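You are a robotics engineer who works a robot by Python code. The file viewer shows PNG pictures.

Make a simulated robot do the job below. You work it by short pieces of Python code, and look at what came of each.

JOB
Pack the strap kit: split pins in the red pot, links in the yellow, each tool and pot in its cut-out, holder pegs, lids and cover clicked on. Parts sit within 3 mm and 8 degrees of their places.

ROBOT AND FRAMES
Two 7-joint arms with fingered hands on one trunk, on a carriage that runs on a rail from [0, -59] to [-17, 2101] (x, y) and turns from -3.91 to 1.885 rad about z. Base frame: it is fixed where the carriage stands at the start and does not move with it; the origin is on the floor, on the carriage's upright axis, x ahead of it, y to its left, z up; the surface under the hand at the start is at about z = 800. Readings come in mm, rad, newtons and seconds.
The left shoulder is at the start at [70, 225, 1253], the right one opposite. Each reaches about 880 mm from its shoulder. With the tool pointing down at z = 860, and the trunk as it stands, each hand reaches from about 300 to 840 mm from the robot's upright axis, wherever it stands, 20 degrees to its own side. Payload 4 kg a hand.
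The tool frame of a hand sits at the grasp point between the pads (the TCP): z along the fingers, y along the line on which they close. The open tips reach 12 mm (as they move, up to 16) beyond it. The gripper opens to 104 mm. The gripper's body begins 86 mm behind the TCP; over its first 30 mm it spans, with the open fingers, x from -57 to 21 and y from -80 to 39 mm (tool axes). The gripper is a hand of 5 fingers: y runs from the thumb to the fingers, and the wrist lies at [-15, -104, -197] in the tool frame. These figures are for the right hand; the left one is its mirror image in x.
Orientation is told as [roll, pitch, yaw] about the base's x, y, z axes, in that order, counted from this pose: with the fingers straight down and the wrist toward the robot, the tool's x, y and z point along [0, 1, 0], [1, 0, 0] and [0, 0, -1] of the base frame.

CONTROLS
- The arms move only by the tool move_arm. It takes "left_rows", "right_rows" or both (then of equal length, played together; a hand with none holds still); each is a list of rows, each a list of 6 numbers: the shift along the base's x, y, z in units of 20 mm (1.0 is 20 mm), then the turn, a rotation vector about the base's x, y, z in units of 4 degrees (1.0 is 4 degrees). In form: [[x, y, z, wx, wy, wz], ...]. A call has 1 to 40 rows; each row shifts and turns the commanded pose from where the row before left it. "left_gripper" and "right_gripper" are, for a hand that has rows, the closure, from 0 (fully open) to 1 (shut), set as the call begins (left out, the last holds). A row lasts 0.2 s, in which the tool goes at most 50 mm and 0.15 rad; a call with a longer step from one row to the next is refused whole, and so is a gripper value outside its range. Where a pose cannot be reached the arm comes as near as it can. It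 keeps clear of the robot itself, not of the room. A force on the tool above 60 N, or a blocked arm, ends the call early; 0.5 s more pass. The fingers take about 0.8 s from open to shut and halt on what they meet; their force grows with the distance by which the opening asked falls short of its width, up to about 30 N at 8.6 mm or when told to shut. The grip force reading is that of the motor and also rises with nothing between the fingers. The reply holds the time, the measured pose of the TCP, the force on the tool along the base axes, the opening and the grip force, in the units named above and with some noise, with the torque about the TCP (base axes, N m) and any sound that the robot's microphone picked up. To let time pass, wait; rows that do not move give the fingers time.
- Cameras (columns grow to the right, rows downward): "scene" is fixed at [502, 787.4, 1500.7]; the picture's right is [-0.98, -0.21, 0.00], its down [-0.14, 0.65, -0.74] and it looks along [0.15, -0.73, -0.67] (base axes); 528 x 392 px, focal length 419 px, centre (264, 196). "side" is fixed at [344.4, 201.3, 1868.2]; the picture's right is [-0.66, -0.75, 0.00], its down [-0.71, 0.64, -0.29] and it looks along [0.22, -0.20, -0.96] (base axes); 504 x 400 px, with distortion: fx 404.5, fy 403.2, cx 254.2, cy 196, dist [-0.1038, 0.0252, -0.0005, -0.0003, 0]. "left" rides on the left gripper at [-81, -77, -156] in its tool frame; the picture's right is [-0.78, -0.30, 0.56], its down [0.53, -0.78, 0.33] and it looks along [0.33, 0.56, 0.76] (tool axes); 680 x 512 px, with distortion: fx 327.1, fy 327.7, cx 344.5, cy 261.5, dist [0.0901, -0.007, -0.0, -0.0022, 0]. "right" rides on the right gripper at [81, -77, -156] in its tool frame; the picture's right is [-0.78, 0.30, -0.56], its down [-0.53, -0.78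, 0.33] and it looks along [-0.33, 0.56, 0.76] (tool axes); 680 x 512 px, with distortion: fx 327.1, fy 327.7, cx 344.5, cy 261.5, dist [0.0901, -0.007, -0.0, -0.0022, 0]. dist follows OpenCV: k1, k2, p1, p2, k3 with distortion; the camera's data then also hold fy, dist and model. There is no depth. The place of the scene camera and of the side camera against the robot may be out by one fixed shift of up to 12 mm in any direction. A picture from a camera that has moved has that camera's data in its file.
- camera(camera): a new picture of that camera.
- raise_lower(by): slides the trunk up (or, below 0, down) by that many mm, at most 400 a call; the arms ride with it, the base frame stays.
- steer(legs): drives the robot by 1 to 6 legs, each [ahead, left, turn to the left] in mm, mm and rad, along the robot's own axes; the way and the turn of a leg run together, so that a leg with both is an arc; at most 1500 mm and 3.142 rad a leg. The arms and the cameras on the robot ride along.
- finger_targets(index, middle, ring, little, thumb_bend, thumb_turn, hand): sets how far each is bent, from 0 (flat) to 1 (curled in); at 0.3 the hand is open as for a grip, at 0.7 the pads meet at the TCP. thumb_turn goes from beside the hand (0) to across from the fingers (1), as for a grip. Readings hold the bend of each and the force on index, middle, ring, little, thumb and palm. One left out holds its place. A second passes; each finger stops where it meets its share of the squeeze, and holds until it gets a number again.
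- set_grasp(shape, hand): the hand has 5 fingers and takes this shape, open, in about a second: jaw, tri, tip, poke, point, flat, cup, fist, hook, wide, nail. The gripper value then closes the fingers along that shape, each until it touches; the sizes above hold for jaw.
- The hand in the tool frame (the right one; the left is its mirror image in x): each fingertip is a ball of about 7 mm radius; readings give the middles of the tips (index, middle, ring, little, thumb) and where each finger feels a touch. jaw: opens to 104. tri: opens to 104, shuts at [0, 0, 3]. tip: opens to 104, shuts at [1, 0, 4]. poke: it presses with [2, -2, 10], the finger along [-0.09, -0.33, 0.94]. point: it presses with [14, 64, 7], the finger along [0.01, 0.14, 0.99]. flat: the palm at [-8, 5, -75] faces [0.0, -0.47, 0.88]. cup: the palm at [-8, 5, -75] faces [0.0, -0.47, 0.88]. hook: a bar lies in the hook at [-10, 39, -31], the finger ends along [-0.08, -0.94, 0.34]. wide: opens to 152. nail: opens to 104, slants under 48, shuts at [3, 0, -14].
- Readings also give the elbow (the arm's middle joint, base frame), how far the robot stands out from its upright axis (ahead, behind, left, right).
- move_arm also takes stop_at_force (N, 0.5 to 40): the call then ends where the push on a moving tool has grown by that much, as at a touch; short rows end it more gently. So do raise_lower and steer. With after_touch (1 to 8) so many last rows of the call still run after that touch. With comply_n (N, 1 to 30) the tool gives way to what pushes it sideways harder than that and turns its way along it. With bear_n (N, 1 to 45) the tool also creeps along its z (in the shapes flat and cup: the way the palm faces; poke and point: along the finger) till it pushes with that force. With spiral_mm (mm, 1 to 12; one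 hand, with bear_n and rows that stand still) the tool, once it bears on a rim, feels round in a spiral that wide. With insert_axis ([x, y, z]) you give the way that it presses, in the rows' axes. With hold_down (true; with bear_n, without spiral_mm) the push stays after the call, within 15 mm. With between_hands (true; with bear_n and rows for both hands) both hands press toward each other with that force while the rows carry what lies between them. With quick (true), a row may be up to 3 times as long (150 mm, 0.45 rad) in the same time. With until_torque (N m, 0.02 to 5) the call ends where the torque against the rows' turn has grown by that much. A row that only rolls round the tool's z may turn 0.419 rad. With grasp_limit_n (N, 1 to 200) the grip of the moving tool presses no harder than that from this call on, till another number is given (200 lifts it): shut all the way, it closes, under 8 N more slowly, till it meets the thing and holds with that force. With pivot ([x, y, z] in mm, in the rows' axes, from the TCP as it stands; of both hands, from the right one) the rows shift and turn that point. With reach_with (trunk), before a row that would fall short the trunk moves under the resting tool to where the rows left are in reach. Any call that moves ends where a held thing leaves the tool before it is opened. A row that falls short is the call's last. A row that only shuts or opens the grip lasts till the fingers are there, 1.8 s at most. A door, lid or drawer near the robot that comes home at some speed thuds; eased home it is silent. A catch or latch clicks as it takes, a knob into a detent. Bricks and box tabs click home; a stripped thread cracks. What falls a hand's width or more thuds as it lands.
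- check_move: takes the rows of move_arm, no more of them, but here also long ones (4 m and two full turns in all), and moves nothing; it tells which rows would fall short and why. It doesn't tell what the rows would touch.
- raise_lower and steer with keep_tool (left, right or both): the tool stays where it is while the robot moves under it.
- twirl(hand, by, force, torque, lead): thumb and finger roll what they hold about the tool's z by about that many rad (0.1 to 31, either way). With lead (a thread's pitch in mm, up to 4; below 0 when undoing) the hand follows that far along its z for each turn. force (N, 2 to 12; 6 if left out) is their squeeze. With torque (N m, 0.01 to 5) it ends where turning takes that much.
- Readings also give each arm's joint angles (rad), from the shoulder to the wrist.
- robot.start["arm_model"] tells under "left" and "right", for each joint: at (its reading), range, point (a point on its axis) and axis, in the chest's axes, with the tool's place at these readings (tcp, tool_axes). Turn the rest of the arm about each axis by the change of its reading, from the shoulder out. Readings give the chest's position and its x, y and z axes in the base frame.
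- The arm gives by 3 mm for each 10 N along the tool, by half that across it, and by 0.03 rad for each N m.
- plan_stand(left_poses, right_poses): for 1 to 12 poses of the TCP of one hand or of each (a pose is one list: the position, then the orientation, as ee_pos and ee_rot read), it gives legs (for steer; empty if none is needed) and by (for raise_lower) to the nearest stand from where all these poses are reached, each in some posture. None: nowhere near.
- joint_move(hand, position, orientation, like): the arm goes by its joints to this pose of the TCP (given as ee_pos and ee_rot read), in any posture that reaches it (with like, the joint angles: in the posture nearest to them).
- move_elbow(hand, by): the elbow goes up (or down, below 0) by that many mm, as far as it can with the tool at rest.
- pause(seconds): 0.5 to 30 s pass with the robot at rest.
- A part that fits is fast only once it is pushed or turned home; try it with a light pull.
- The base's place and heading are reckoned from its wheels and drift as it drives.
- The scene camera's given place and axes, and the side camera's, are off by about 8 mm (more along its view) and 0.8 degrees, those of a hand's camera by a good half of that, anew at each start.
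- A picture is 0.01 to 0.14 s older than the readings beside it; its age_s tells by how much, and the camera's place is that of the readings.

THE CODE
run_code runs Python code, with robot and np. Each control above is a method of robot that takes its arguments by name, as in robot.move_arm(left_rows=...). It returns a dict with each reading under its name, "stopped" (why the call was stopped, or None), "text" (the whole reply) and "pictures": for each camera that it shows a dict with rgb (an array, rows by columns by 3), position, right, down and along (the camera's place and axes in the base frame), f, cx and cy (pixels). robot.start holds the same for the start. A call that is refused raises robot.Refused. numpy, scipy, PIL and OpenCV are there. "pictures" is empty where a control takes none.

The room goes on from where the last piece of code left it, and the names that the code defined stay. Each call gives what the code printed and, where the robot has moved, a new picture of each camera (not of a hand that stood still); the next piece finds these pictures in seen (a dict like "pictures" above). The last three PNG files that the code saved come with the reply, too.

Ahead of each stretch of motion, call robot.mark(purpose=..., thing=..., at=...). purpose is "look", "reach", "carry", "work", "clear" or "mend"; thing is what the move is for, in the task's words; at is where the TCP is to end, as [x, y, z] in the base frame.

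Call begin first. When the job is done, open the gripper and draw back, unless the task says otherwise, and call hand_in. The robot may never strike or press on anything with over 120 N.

Request:
begin()

```text
The code runs in /workdir/runs/start0.
t: 0.0
left_ee_pos: [454.7, 261.6, 1069.9]
left_ee_rot: [0.0, -0.001, 0.001]
left_ft_force: [0.2, 0.1, 0.3]
left_moment: [0.02, -0.01, 0.01]
left_gripper_width: 103.8
left_grasp_force: 0.0
left_shape: jaw
left_bend: [0.3, 0.3, 0.3, 0.3, 0.3, 0.97]
left_finger forces: [0.1, 0.1, 0.0, 0.0, 0.1, 0.0]
left_fingertips: [[-6.2, 58.0, 3.0], [10.7, 58.7, 4.2], [28.0, 60.2, -0.5], [43.2, 57.0, -18.3], [0.1, -59.0, 2.3]]
left_joint angles: [0.489, 0.703, -0.15, 2.368, 0.712, -1.944, 0.621]
left_elbow: [211.5, 443.8, 1033.9]
right_ee_pos: [514.2, -247.9, 1090.2]
right_ee_rot: [0.001, -0.001, 0.0]
right_ft_force: [-0.4, 0.4, -0.6]
right_moment: [-0.02, -0.03, -0.01]
right_gripper_width: 103.4
right_grasp_force: 0.0
right_shape: jaw
right_bend: [0.3, 0.3, 0.3, 0.3, 0.3, 0.97]
right_finger forces: [0.1, 0.0, 0.0, 0.1, 0.0, 0.0]
right_fingertips: [[5.9, 58.4, 3.6], [-11.3, 59.1, 4.4], [-28.3, 59.3, -0.1], [-43.9, 56.4, -18.6], [0.2, -58.3, 1.6]]
right_joint angles: [0.661, 0.522, -0.195, 2.173, 0.572, -2.009, 0.483]
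right_elbow: [268.2, -390.7, 1029.6]
trunk travel left (down, up): [-748.0, 192.0]
robot x, y, heading: [-5.1, -2.5, 0.002]
stands out: [590.0, 228.0, 2322.0, 464.0]
chest position: [-0.2, 0.3, 1252.1]
chest axes: [[1.0, 0.0, 0.0], [0.0, 1.0, 0.0], [0.0, 0.0, 1.0]]
at 0 s; pictures: scene, right, left, side
```

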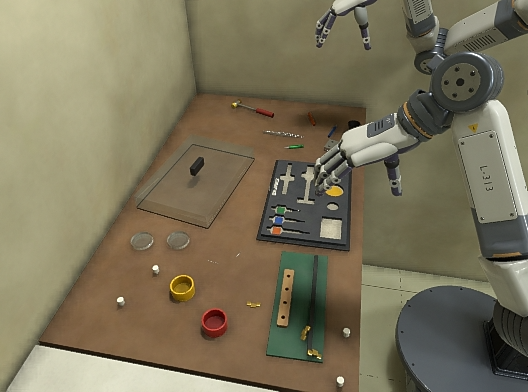

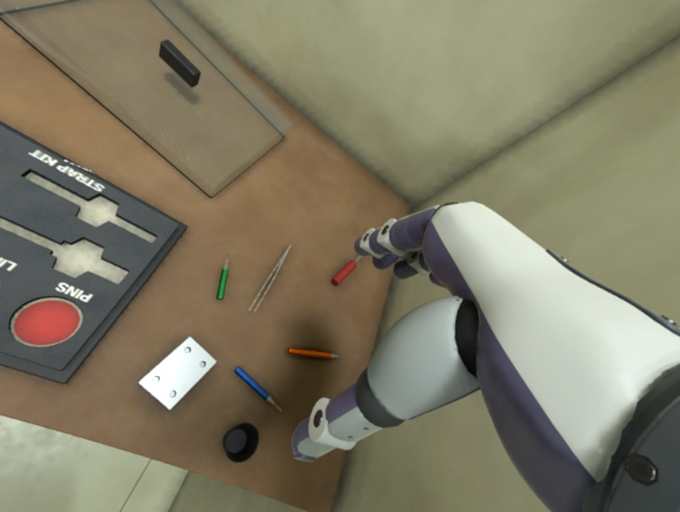

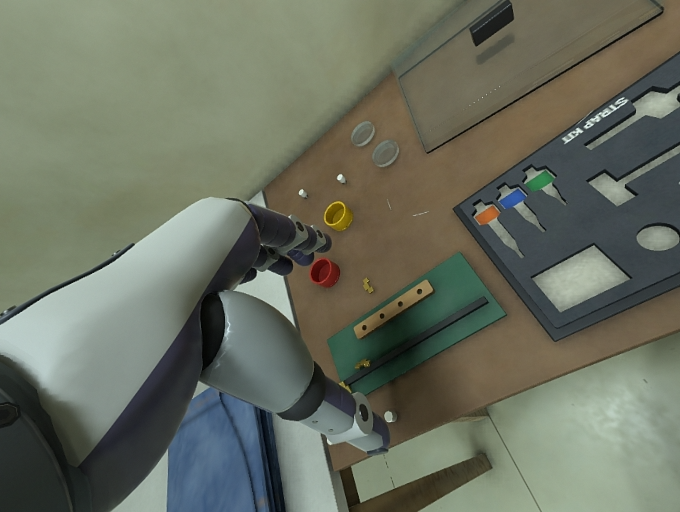

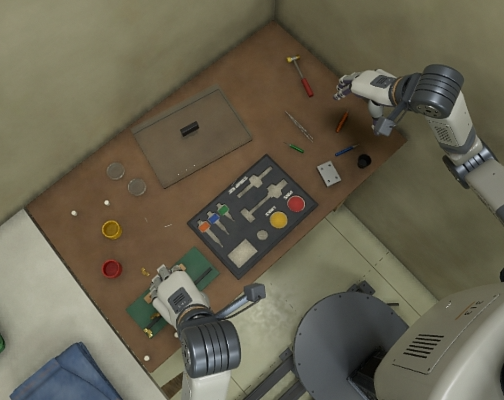

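```python
import numpy as np, cv2
from PIL import Image
print(robot.start.keys())
P0=robot.start['pictures']
for k,v in P0.items():
    print(k,{a:(b if a!='rgb' else b.shape) for a,b in v.items()})
def up(p,name,box=None,s=3):
    im=p['rgb'] if isinstance(p,dict) else p
    if box is not None:
        im=im[box[1]:box[3],box[0]:box[2]]
    im=cv2.resize(im,None,fx=s,fy=s,interpolation=cv2.INTER_CUBIC)
    Image.fromarray(im).save(name)
up(P0['scene'],'a.png',(30,80,380,392),4)
up(P0['side'],'b.png',(20,20,420,380),4)
print(robot.start['arm_model'])
print([m for m in dir(robot) if not m.startswith('_')])
```

```text
dict_keys(['stopped', 'text', 't', 'left_ee_pos', 'left_ee_rot', 'left_ft_force', 'left_moment', 'left_gripper_width', 'left_grasp_force', 'left_shape', 'left_bend', 'left_finger forces', 'left_fingertips', 'left_joint angles', 'left_elbow', 'right_ee_pos', 'right_ee_rot', 'right_ft_force', 'right_moment', 'right_gripper_width', 'right_grasp_force', 'right_shape', 'right_bend', 'right_finger forces', 'right_fingertips', 'right_joint angles', 'right_elbow', 'trunk travel left (down, up)', 'robot x, y, heading', 'stands out', 'chest position', 'chest axes', 'pictures', 'arm_model'])
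scene {'position': array([ 502. ,  787.4, 1500.7]), 'right': array([-0.9781, -0.2082,  0.    ]), 'down': array([-0.139 ,  0.653 , -0.7445]), 'along': array([ 0.155 , -0.7281, -0.6677]), 'f': 418.6, 'cx': 264.0, 'cy': 196.0, 'age_s': 0.096, 'rgb': (392, 528, 3)}
right {'position': array([ 436.8, -166.1, 1245.4]), 'right': array([ 0.2957, -0.7766,  0.5564]), 'down': array([-0.7778, -0.5338, -0.3317]), 'along': array([ 0.5546, -0.3347, -0.7618]), 'f': 327.1, 'cx': 344.5, 'cy': 261.5, 'fy': 327.7, 'dist': array([ 0.0901, -0.007 , -0.    , -0.0022,  0.    ]), 'model': 'radial', 'age_s': 0.037, 'rgb': (512, 680, 3)}
left {'position': array([ 378.7,  180.3, 1225.7]), 'right': array([-0.2963, -0.7764, -0.5564]), 'down': array([-0.7771,  0.5346, -0.3321]), 'along': array([ 0.5553,  0.334 , -0.7617]), 'f': 327.1, 'cx': 344.5, 'cy': 261.5, 'fy': 327.7, 'dist': array([ 0.0901, -0.007 , -0.    , -0.0022,  0.    ]), 'model': 'radial', 'age_s': 0.024, 'rgb': (512, 680, 3)}
side {'position': array([ 344.4,  201.3, 1868.2]), 'right': array([-0.6645, -0.7473,  0.    ]), 'down': array([-0.7142,  0.635 , -0.2942]), 'along': array([ 0.2199, -0.1955, -0.9557]), 'f': 404.5, 'cx': 254.2, 'cy': 196.0, 'fy': 403.2, 'dist': array([-0.1038,  0.0252, -0.0005, -0.0003,  0.    ]), 'model': 'radial', 'age_s': 0.062, 'rgb': (400, 504, 3)}
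{'left': {'at': [0.48834, 0.70319, -0.15045, 2.36841, 0.71122, -1.94377, 0.62204], 'range': [[-1.15192, 2.96706], [-0.40143, 2.56563], [-2.56563, 2.56563], [0.03491, 2.51327], [-2.86234, 2.86234], [-2.00713, 2.00713], [-3.00197, 3.00197]], 'point': [[70.0, 155.0, 0.0], [70.0, 225.0, 0.0], [106.5, 290.9, -68.7], [210.0, 442.5, -221.5], [267.6, 394.4, -149.1], [351.5, 276.3, 13.4], [384.6, 276.3, -30.6]], 'axis': [[0.0, -1.0, 0.0], [0.8831, 0.0, 0.4691], [-0.3579, -0.6466, 0.6737], [0.1676, -0.7542, -0.6349], [-0.3854, 0.5426, -0.7463], [-0.4654, -0.8127, -0.3506], [-0.6015, -0.0001, 0.7988]], 'slides': [False, False, False, False, False, False, False], 'tcp': [455.9, 261.3, -183.9], 'tool_axes': [[-0.0001, 1.0, 0.0], [1.0, 0.0001, -0.0003], [-0.0003, 0.0, -1.0]]}, 'right': {'at': [0.66078, 0.52116, -0.19548, 2.17276, 0.57317, -2.00818, 0.48311], 'range': [[-1.15192, 2.96706], [-0.40143, 2.56563], [-2.56563, 2.56563], [0.03491, 2.51327], [-2.86234, 2.86234], [-2.00713, 2.00713], [-3.00197, 3.00197]], 'point': [[70.0, -155.0, 0.0], [70.0, -225.0, 0.0], [124.3, -275.8, -69.8], [267.6, -390.9, -222.3], [325.4, -354.1, -143.6], [409.3, -262.6, 35.1], [442.4, -262.6, -8.8]], 'axis': [[0.0, -1.0, 0.0], [-0.7895, 0.0, -0.6138], [0.5323, -0.4978, -0.6847], [-0.1464, -0.8508, 0.5048], [0.3859, 0.4207, 0.821], [0.371, -0.8856, 0.2795], [0.6017, 0.0, -0.7987]], 'slides': [False, False, False, False, False, False, False], 'tcp': [513.8, -247.6, -162.2], 'tool_axes': [[0.0001, 1.0, 0.0001], [1.0, -0.0001, -0.0001], [-0.0001, 0.0001, -1.0]]}}
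['Refused', 'start']
at 0 s; pictures: a.png, b.png
```

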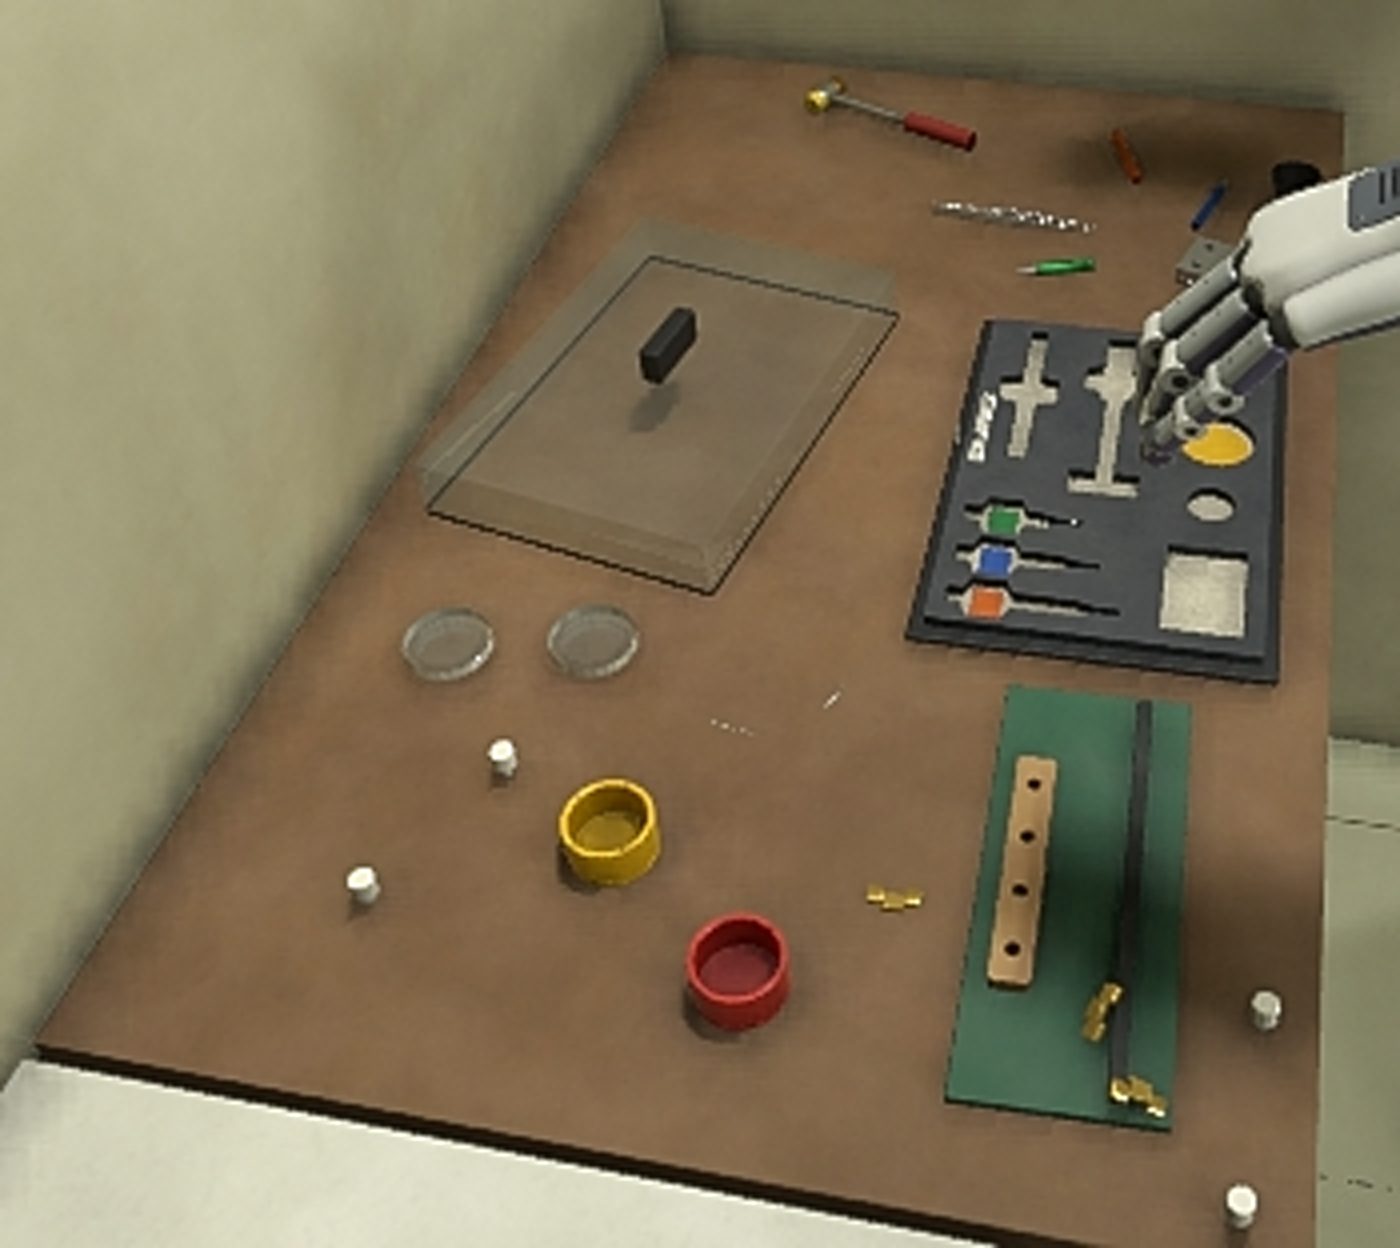

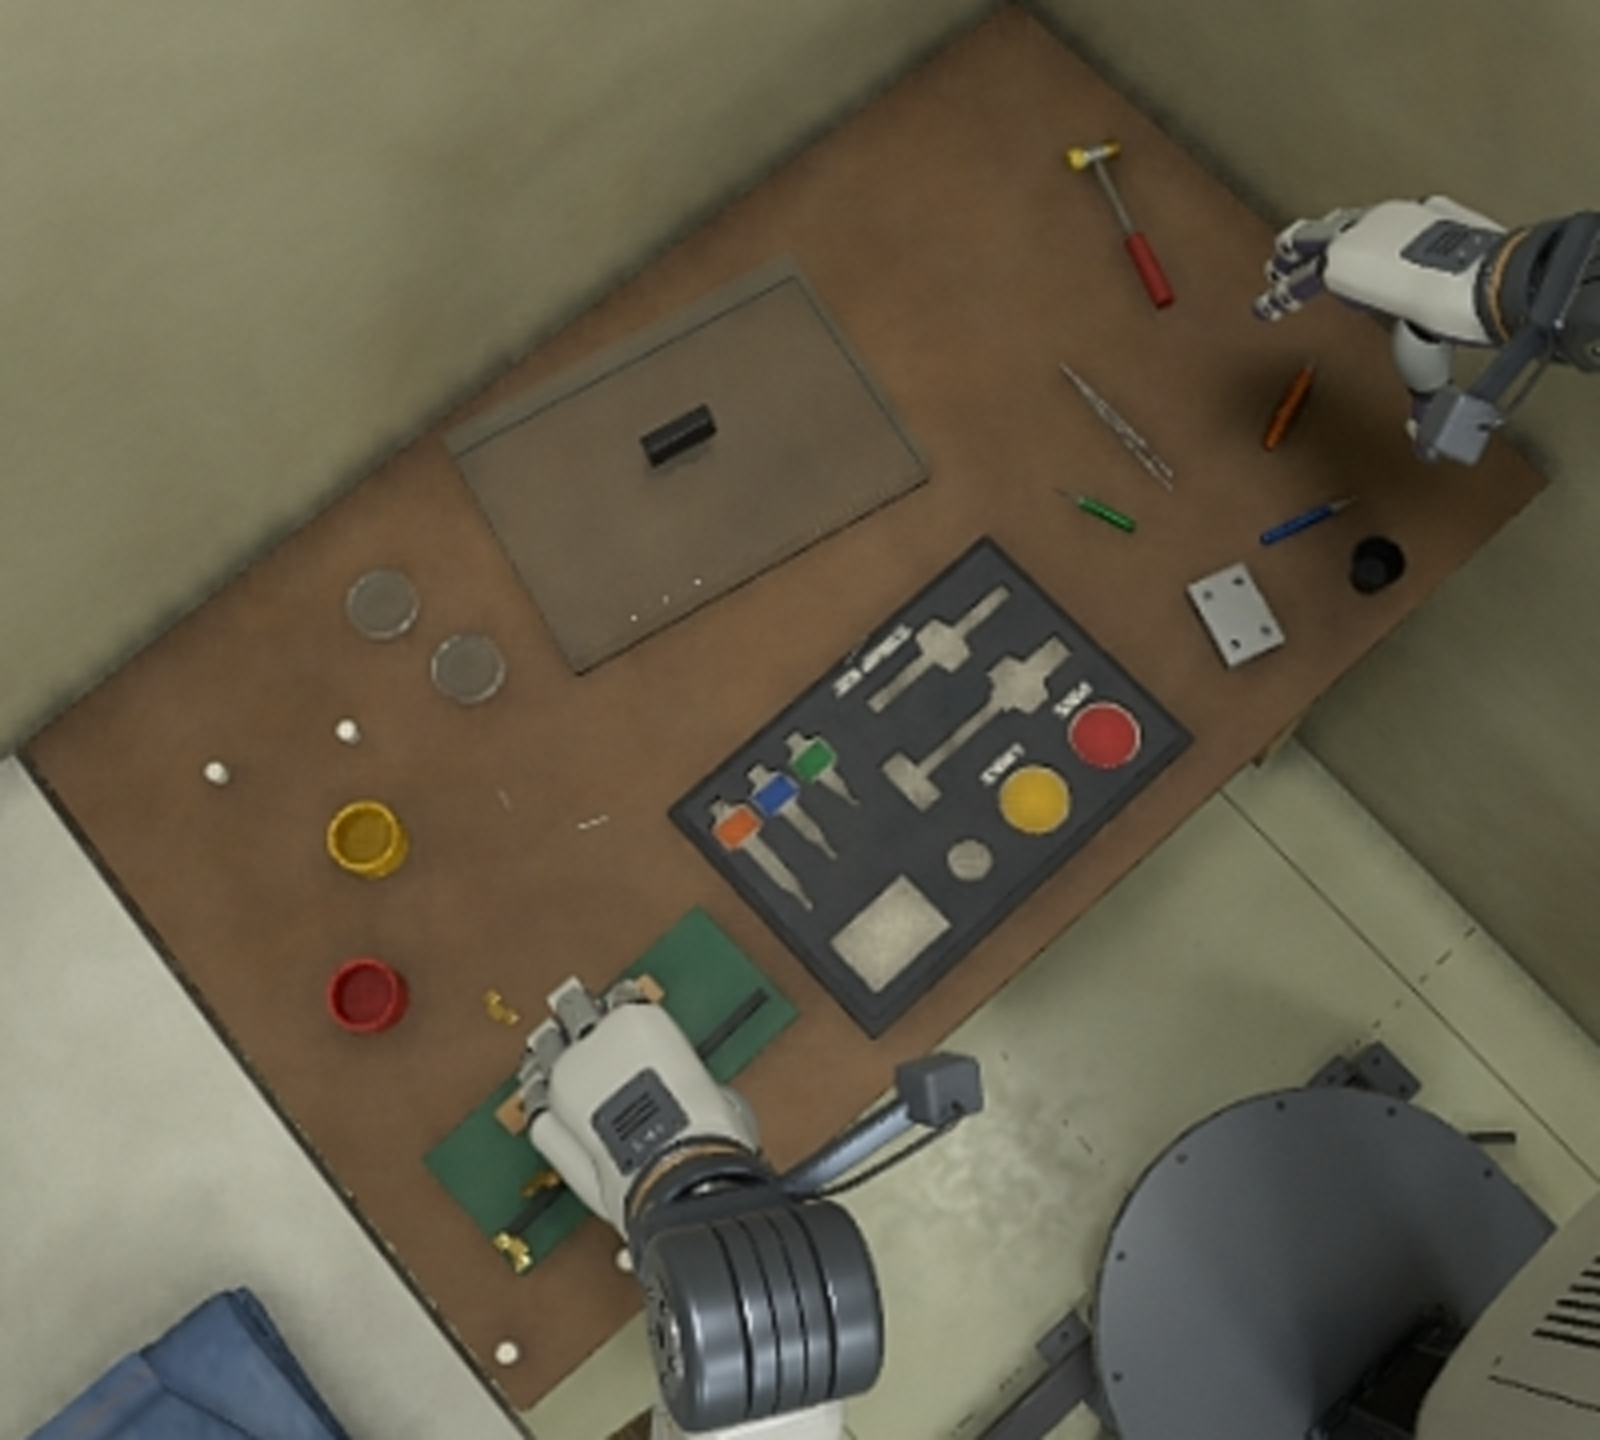

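```python
up(P0['left'],'a.png',(260,100,680,460),4)
up(P0['right'],'b.png',(0,130,400,480),4)
up(P0['left'],'c.png',(380,0,680,200),4)
```

```text
at 0 s; pictures: a.png, b.png, c.png
```

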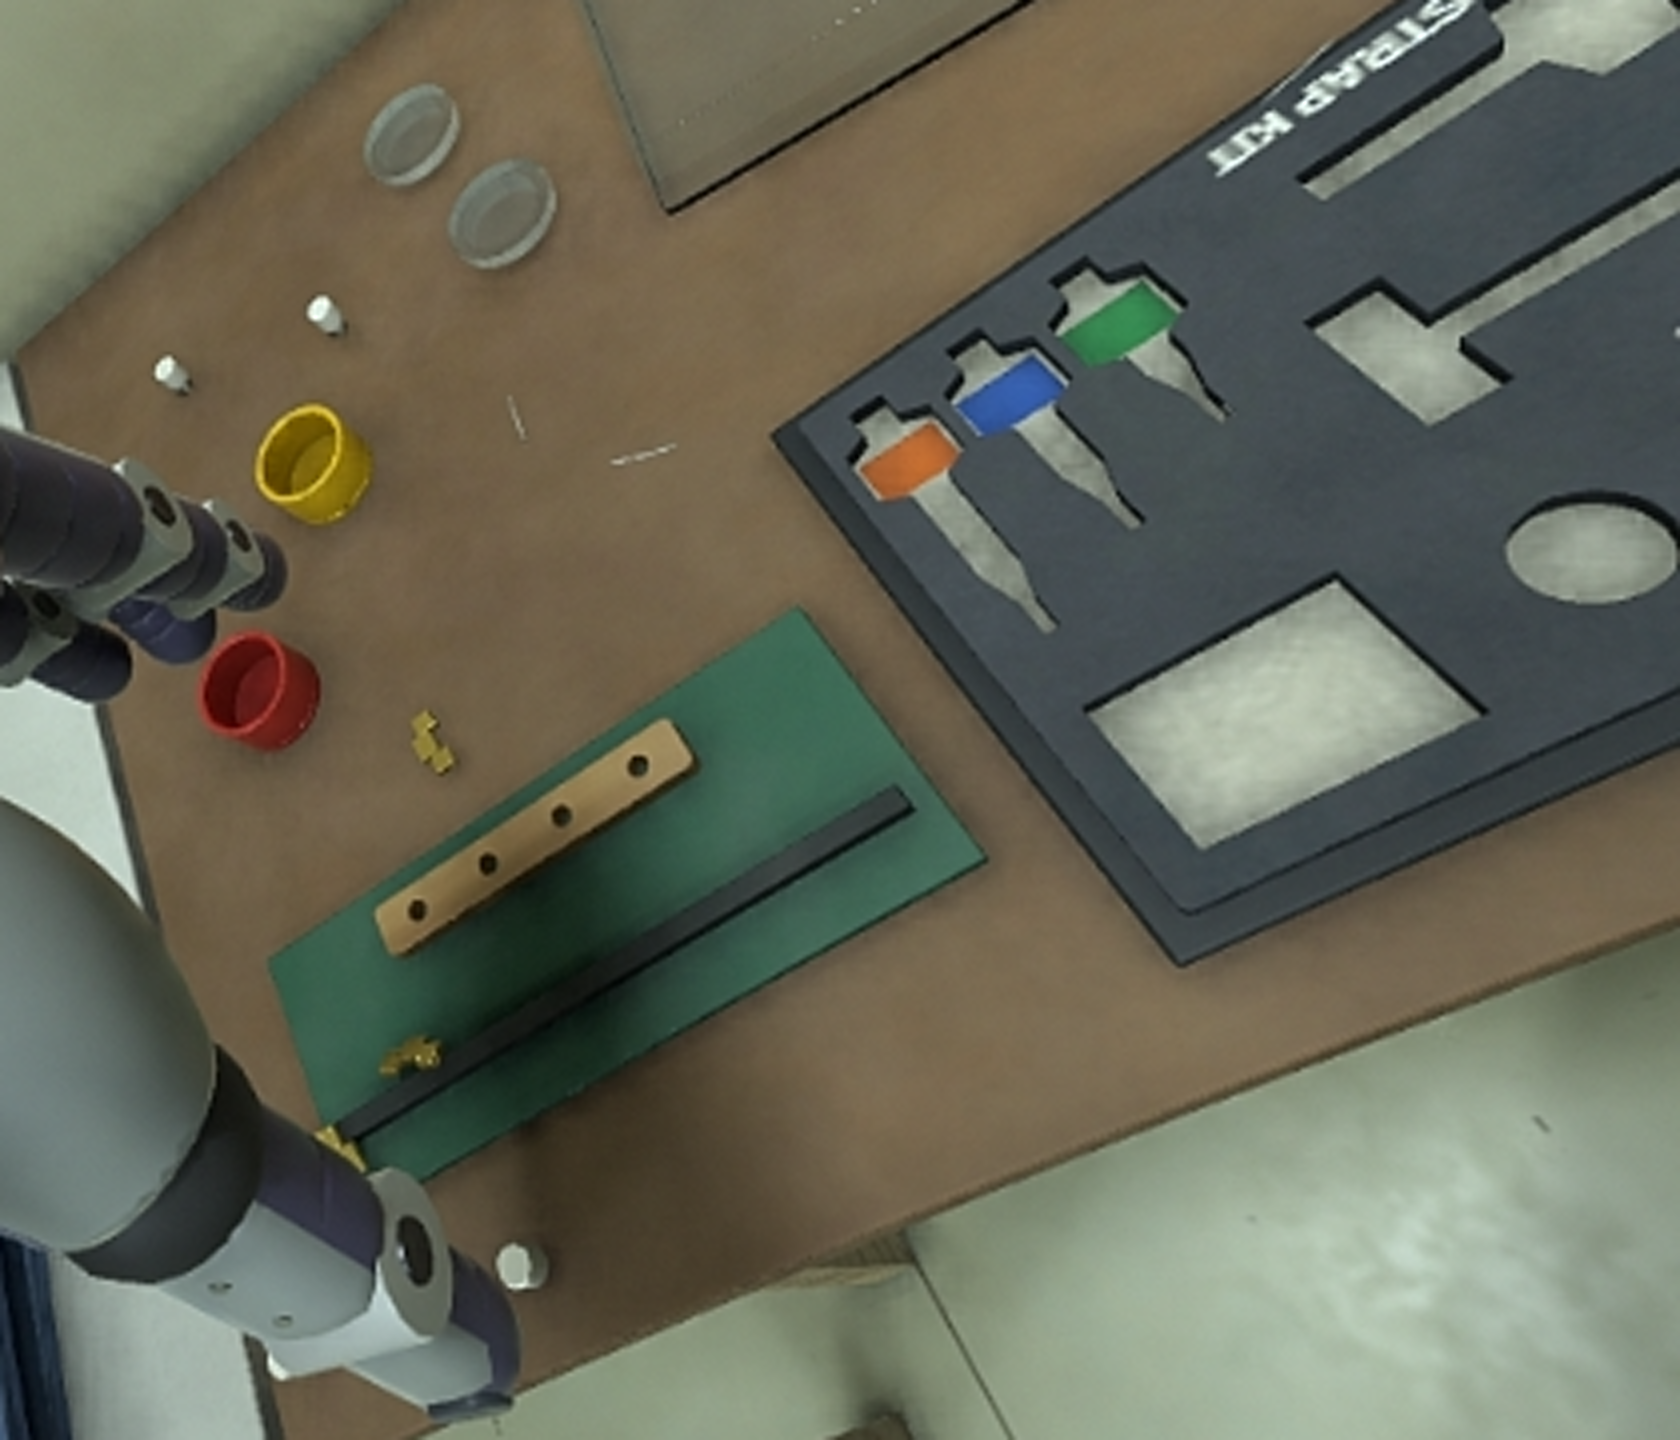

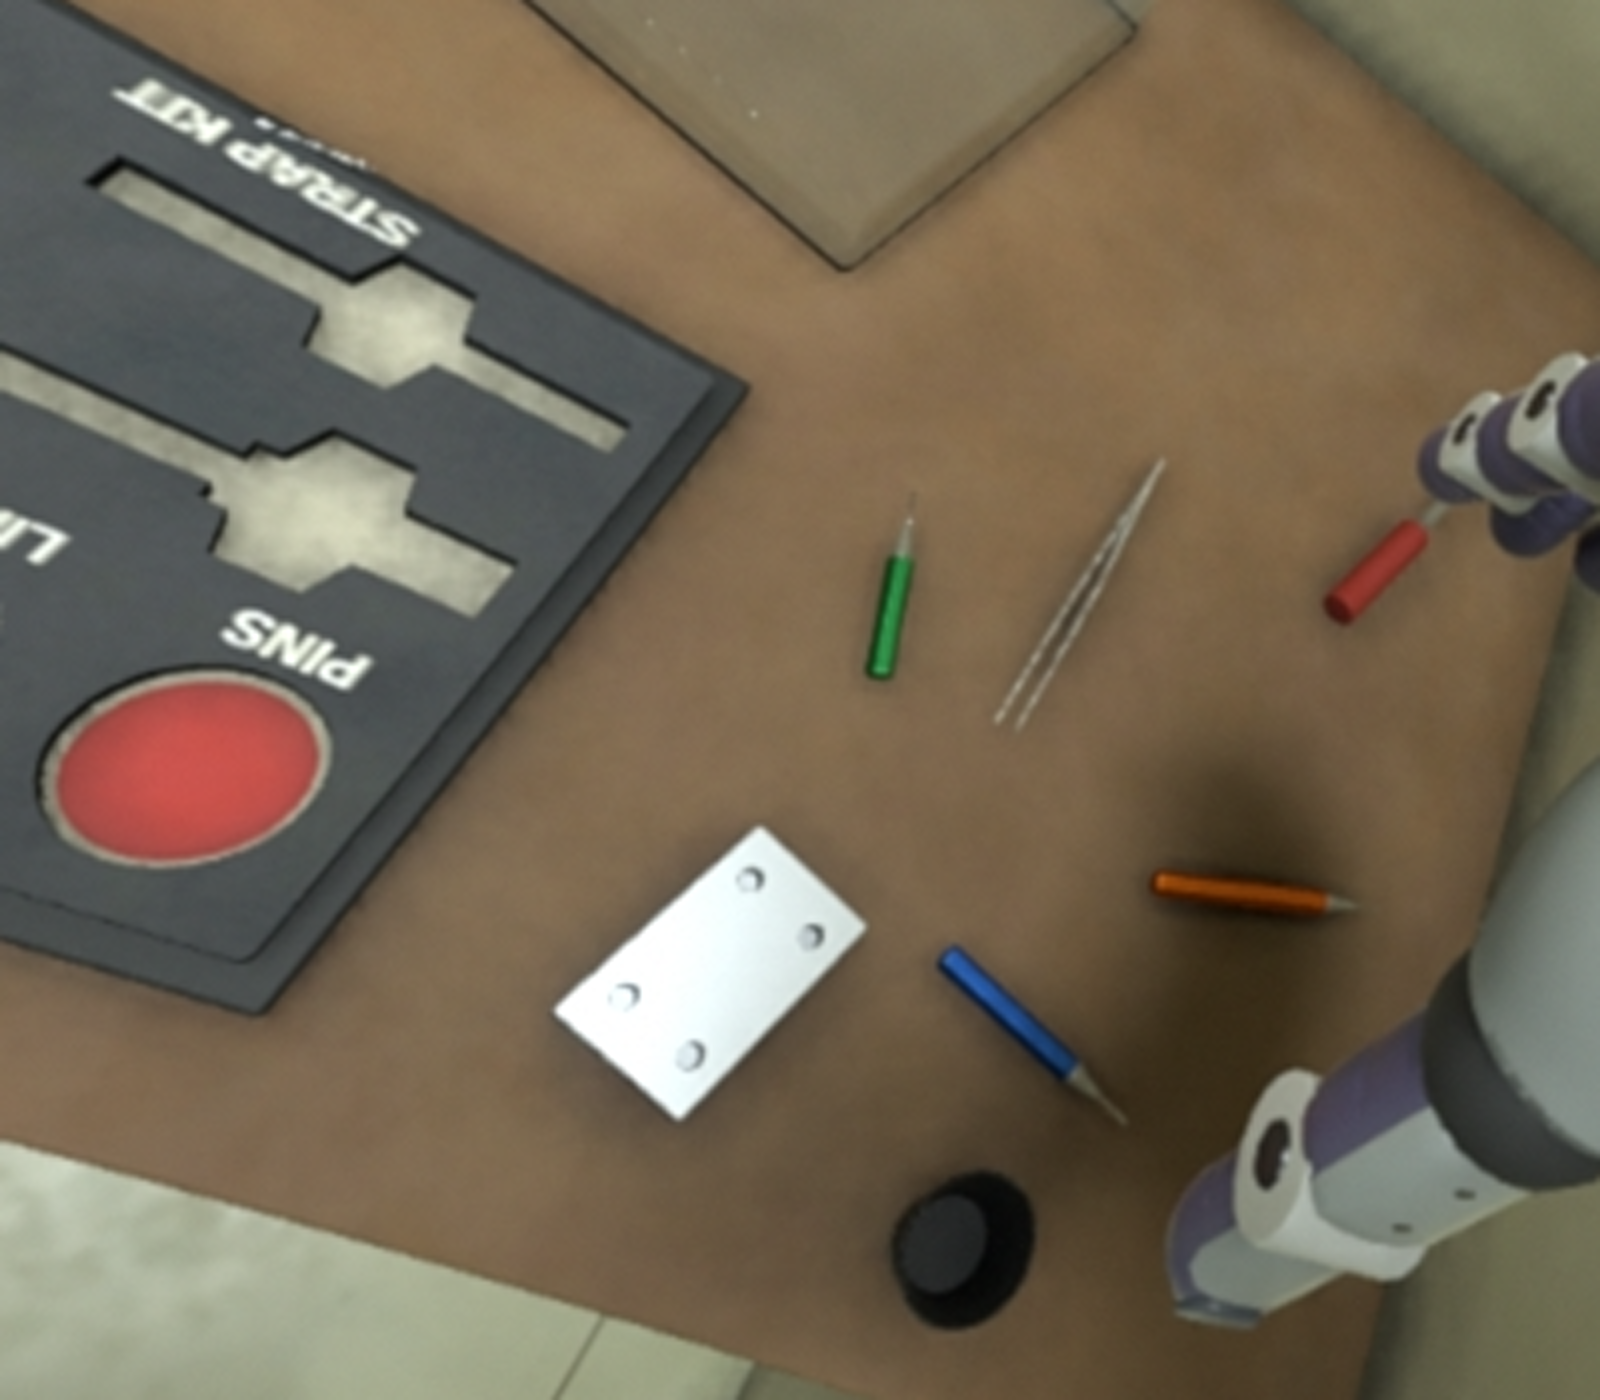

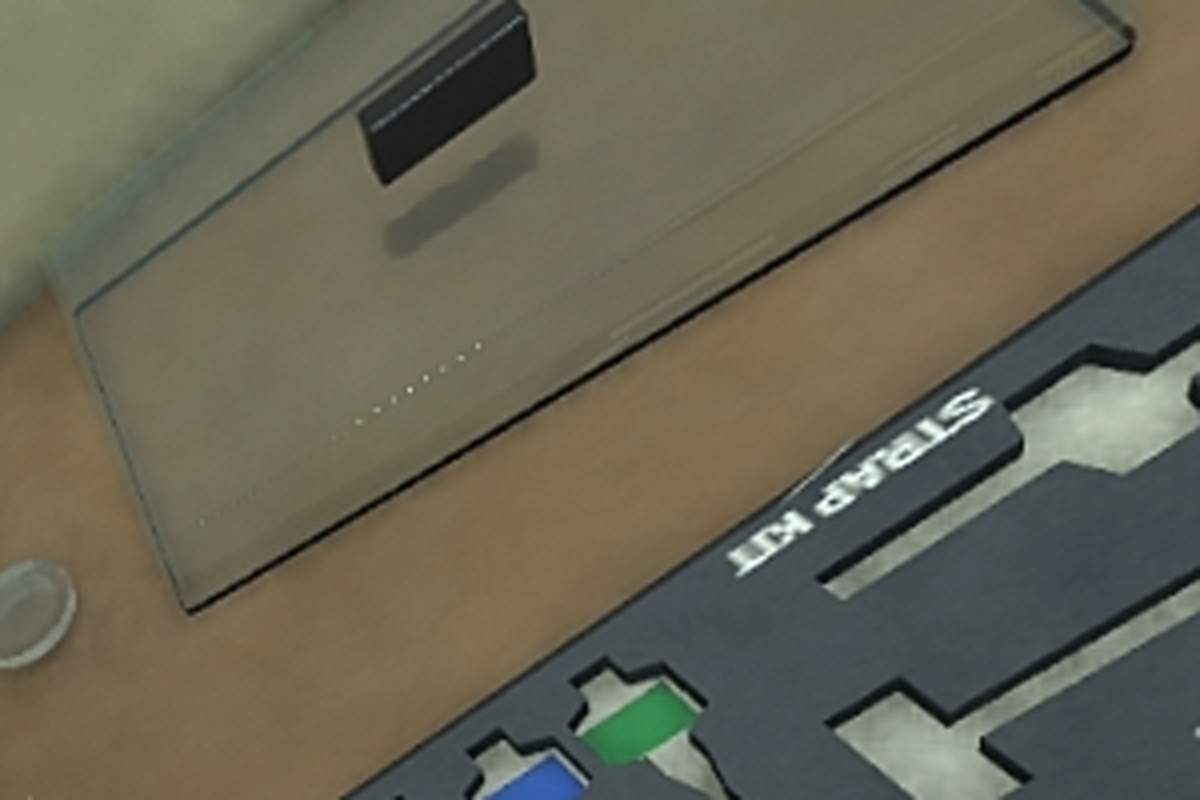

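```python
from scipy.spatial.transform import Rotation as Rot
import time
def grab(cam,n=6):
    ims=[];
    for i in range(n):
        r=robot.camera(camera=cam)
        p=r['pictures'][cam]; ims.append(p['rgb'].astype(np.float32))
    p=dict(p); p['rgb']=np.clip(np.mean(ims,0)+.5,0,255).astype(np.uint8); p['r']={k:v for k,v in r.items() if k!='pictures'}; p['cam']=cam
    return p
A={c:grab(c,6) for c in ['scene','side','left','right']}
print(A['left']['r']['text'])
def Kd(p):
    K=np.array([[p['f'],0,p['cx']],[0,p.get('fy',p['f']),p['cy']],[0,0,1.]])
    d=np.array(p.get('dist',np.zeros(5)),float)
    return K,d
def Rc(p): return np.array([p['right'],p['down'],p['along']],float)
def proj(p,X):
    X=np.asarray(X,float); sh=X.shape[:-1]; X=X.reshape(-1,3)
    c=(X-p['position'])@Rc(p).T
    K,d=Kd(p)
    x=c[:,0]/c[:,2]; y=c[:,1]/c[:,2]; r2=x*x+y*y
    k=1+d[0]*r2+d[1]*r2**2+d[4]*r2**3
    xd=x*k+2*d[2]*x*y+d[3]*(r2+2*x*x); yd=y*k+d[2]*(r2+2*y*y)+2*d[3]*x*y
    uv=np.stack([K[0,0]*xd+K[0,2],K[1,1]*yd+K[1,2]],-1)
    uv[(c[:,2]<=0)|(r2>4)]=-1e4
    return uv.reshape(sh+(2,))
def ray(p,uv):
    uv=np.asarray(uv,float).reshape(-1,1,2); K,d=Kd(p)
    n=cv2.undistortPointsIter(uv,K,d,None,None,(cv2.TERM_CRITERIA_COUNT|cv2.TERM_CRITERIA_EPS,50,1e-9)).reshape(-1,2)
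    v=np.c_[n,np.ones(len(n))]@Rc(p)
    return v/np.linalg.norm(v,axis=1,keepdims=True)
def onz(p,uv,z):
    v=ray(p,uv); t=(z-p['position'][2])/v[:,2]
    return np.squeeze(p['position']+v*t[:,None])
def ortho(p,x0,x1,y0,y1,z,s,grid=50,name=None,gain=1.0):
    # picture: up = +x, left = +y
    H=int((x1-x0)*s);W=int((y1-y0)*s)
    xs=x1-(np.arange(H)+.5)/s; ys=y1-(np.arange(W)+.5)/s
    X=np.stack([np.repeat(xs[:,None],W,1),np.repeat(ys[None],H,0),np.full((H,W),z)],-1)
    uv=proj(p,X).astype(np.float32)+PIXOFF
    im=cv2.remap(p['rgb'],uv[...,0],uv[...,1],cv2.INTER_CUBIC)
    if gain!=1: im=np.clip(im*gain,0,255).astype(np.uint8)
    if grid:
        for x in np.arange(np.ceil(x0/grid)*grid,x1,grid):
            r=int((x1-x)*s)
            cv2.putText(im,str(int(x)),(2,r+4),0,0.4,(0,255,255),1)
            for y in np.arange(np.ceil(y0/grid)*grid,y1,grid):
                c=int((y1-y)*s); cv2.line(im,(c-2,r),(c+2,r),(0,255,255),1); cv2.line(im,(c,r-2),(c,r+2),(0,255,255),1)
        for y in np.arange(np.ceil(y0/grid)*grid,y1,grid):
            c=int((y1-y)*s); cv2.putText(im,str(int(y)),(c-12,10),0,0.4,(0,255,255),1)
    if name: Image.fromarray(im).save(name)
    return im
PIXOFF=np.float32(-0.0)
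ortho(A['side'],250,900,-500,550,800,1.5,name='a.png')
ortho(A['scene'],250,900,-500,550,800,1.5,name='b.png')
l=ortho(A['left'],250,900,-500,550,800,1.5); r=ortho(A['right'],250,900,-500,550,800,1.5)
c=l.copy(); c[:,850:]=r[:,850:]; Image.fromarray(c).save('c.png')
```

```text
taken
at 0 s; pictures: a.png, b.png, c.png
```

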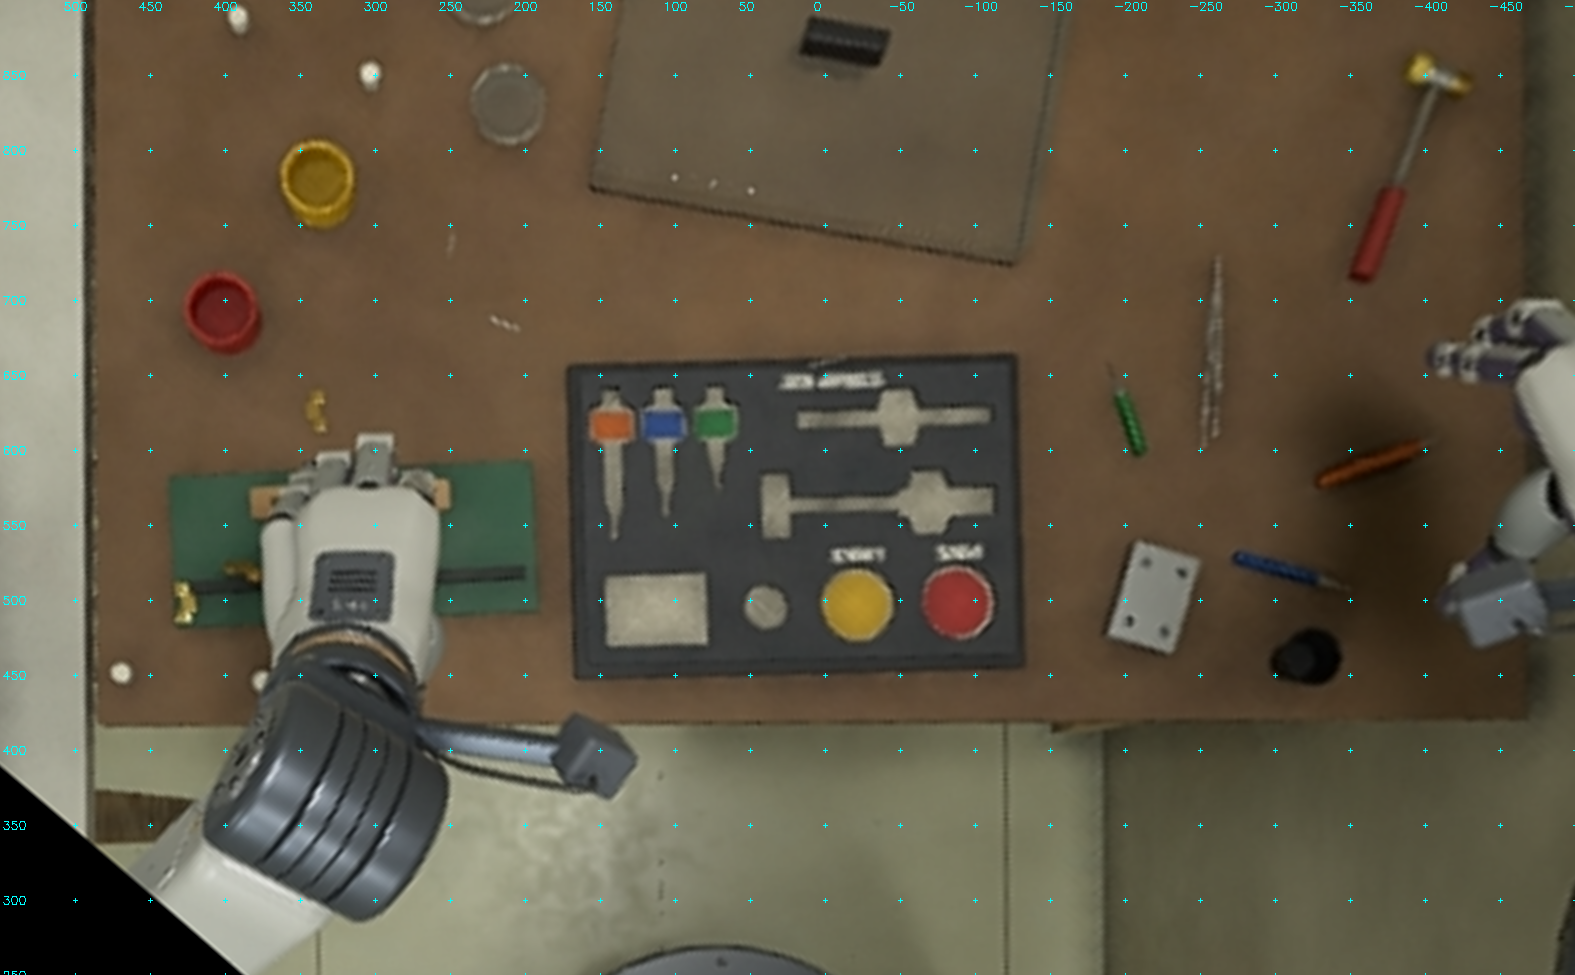

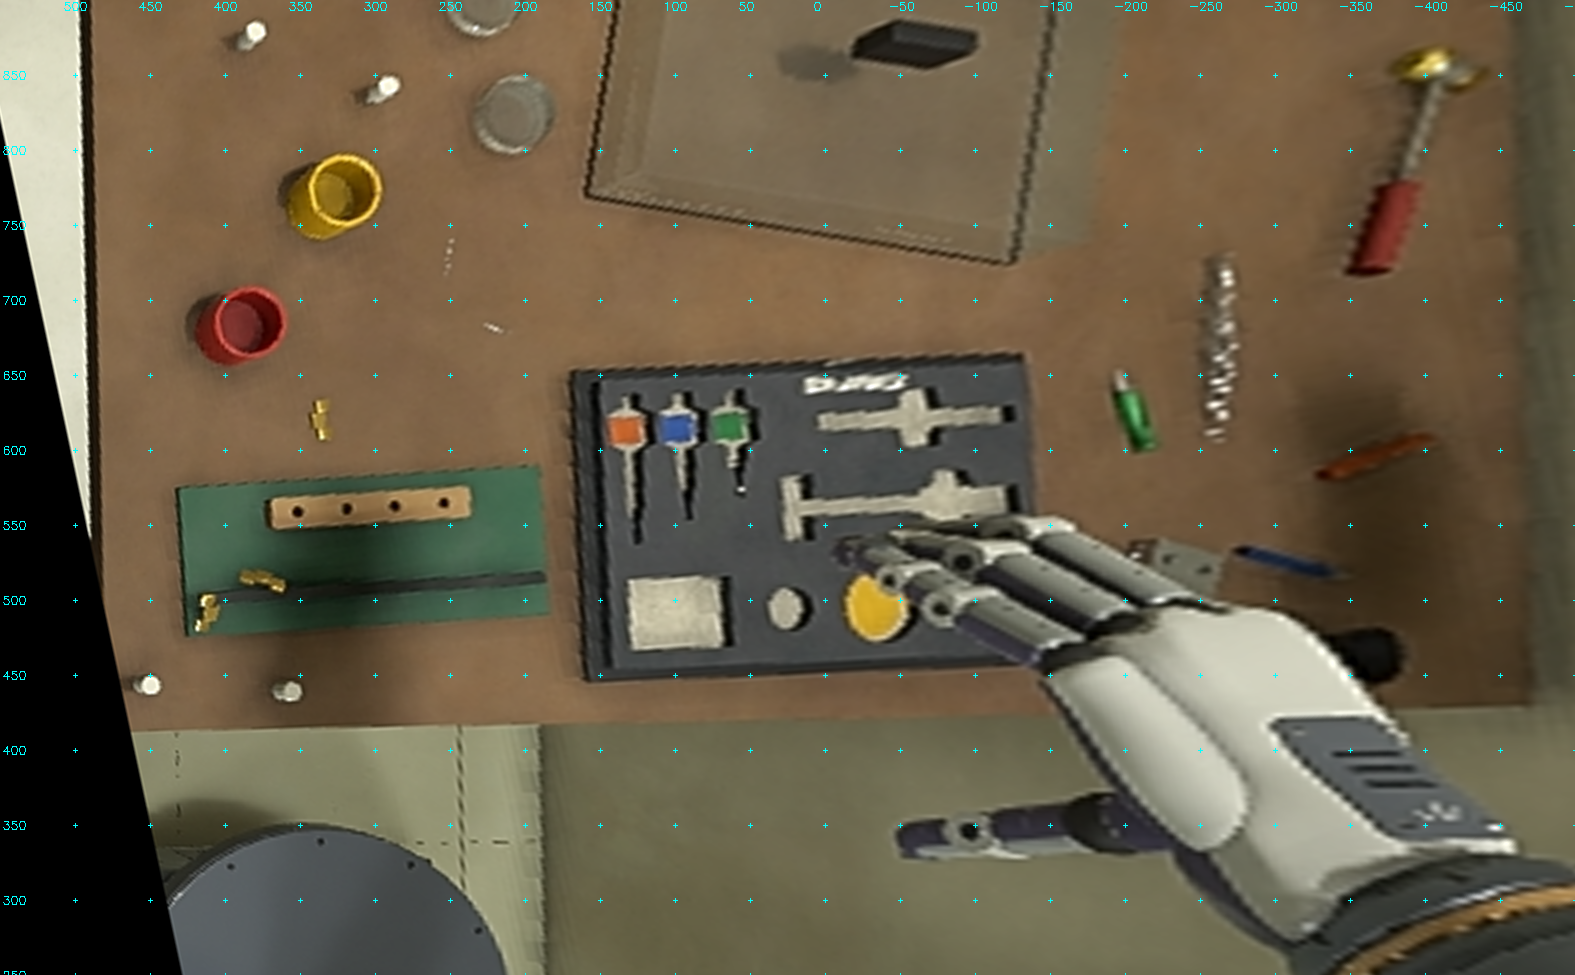

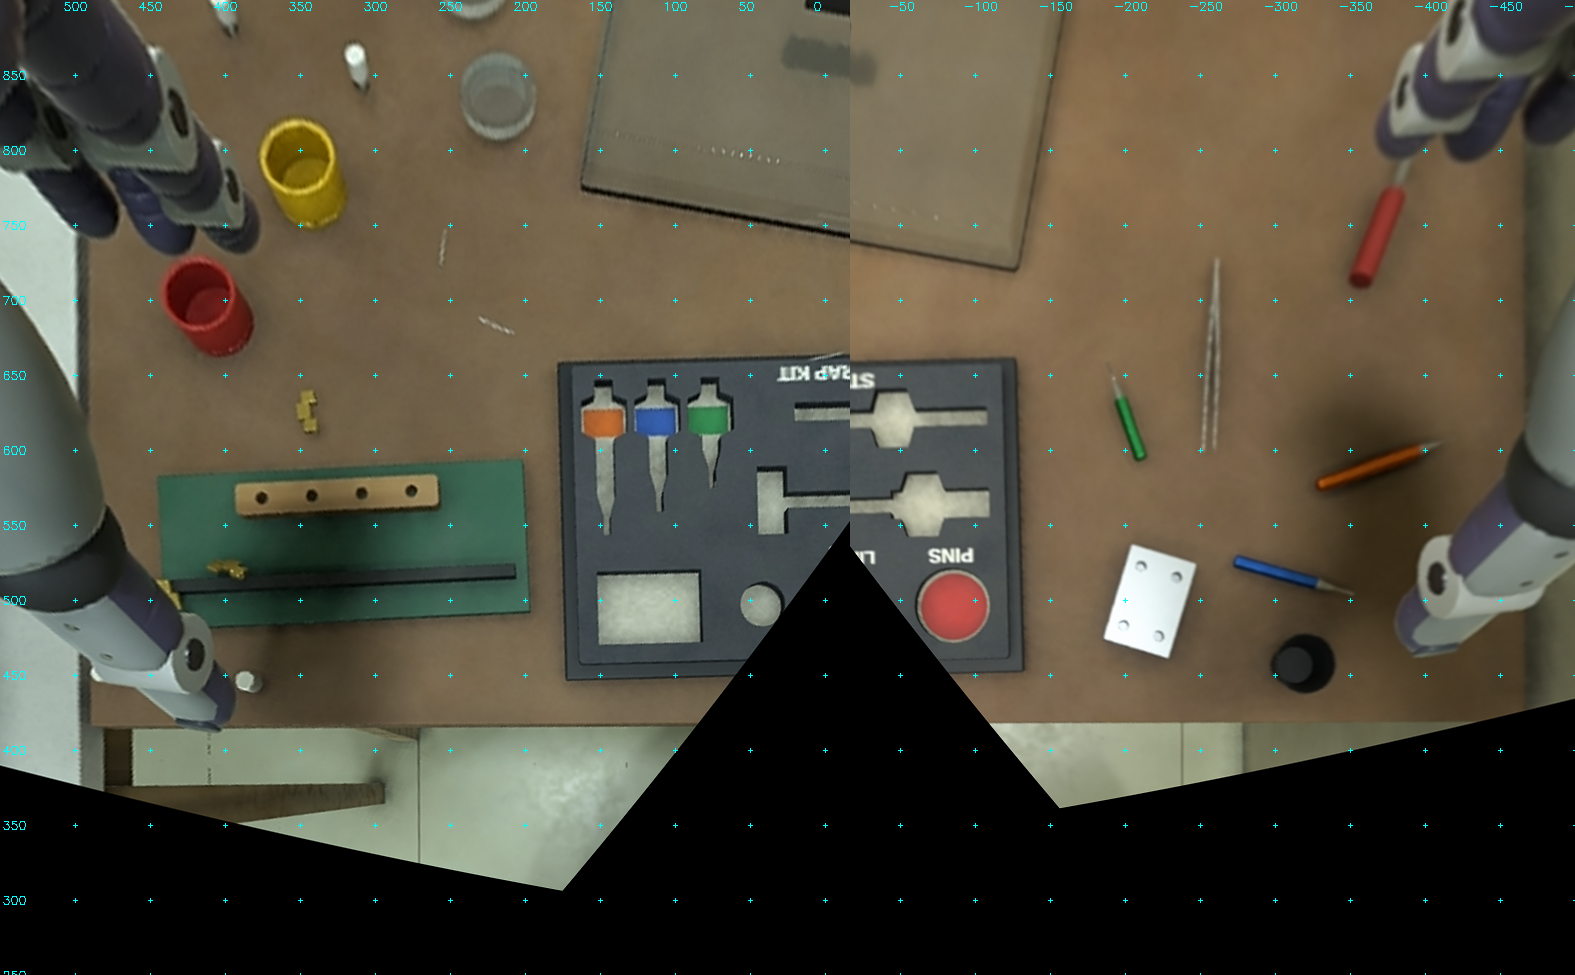

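```python
A={c:grab(c,16) for c in ['scene','side','left','right']}
def crop(p,X,r=30,s=10,gain=1.0):
    u,v=proj(p,X); u=int(round(u)); v=int(round(v))
    im=cv2.copyMakeBorder(p['rgb'],200,200,200,200,cv2.BORDER_CONSTANT)
    c=im[v-r+200:v+r+200,u-r+200:u+r+200]
    c=cv2.resize(c,None,fx=s,fy=s,interpolation=cv2.INTER_CUBIC)
    if gain!=1: c=np.clip(c*gain,0,255).astype(np.uint8)
    return c
def save(im,name): Image.fromarray(im).save(name)
def multi(X,r=25,s=8,pics=None): return np.hstack([crop(p,X,r,s,1.3) for p in (pics or A.values())])
save(np.vstack([multi([655,0,815]),multi([590,70,810]),multi([510,410,815])]),'a.png')
save(np.vstack([multi([850,305,805],15,13),multi([440,375,805],15,13),multi([850,215,805],24,8)[:,:1536].copy() if 0 else np.pad(multi([850,215,805],24,8),((0,0),(0,24),(0,0)))]),'b.png')
save(np.vstack([multi([500,-220,815],40,5),multi([460,-320,815],40,5),multi([860,-5,840],40,5)]),'c.png')
```

```text
Traceback (most recent call last):
  File "code4", line 12, in <module>
    save(np.vstack([multi([655,0,815]),multi([590,70,810]),multi([510,410,815])]),'a.png')
                                                           ~~~~~^^^^^^^^^^^^^^^
  File "code4", line 11, in multi
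    def multi(X,r=25,s=8,pics=None): return np.hstack([crop(p,X,r,s,1.3) for p in (pics or A.values())])
                                                       ~~~~^^^^^^^^^^^^^
  File "code4", line 7, in crop
    c=cv2.resize(c,None,fx=s,fy=s,interpolation=cv2.INTER_CUBIC)
cv2.error: OpenCV(4.12.0) /io/opencv/modules/imgproc/src/resize.cpp:4208: error: (-215:Assertion failed) !ssize.empty() in function 'resize'
at 0 s; pictures: none, as the robot has not moved
```

```python
def crop(p,X,r=30,s=10,gain=1.0,size=None):
    u,v=proj(p,X) if len(X)==3 else X
    n=size or int(2*r*s); s=n/(2*r)
    M=np.array([[1/s,0,u-r],[0,1/s,v-r]],np.float32)
    c=cv2.warpAffine(p['rgb'],M,(n,n),flags=cv2.INTER_CUBIC|cv2.WARP_INVERSE_MAP)
    if gain!=1: c=np.clip(c*gain,0,255).astype(np.uint8)
    return c
def multi(X,r=25,size=400,pics=None,gain=1.3): return np.hstack([crop(p,X,r,gain=gain,size=size) for p in (pics or A.values())])
save(np.vstack([multi([655,0,815]),multi([590,70,810]),multi([510,410,815])]),'a.png')
save(np.vstack([multi([850,305,805],15),multi([440,375,805],15),multi([850,215,805],24)]),'b.png')
save(np.vstack([multi([500,-220,815],40),multi([460,-320,815],40),multi([860,-5,840],40)]),'c.png')
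```

```text
at 0 s; pictures: a.png, b.png, c.png
```

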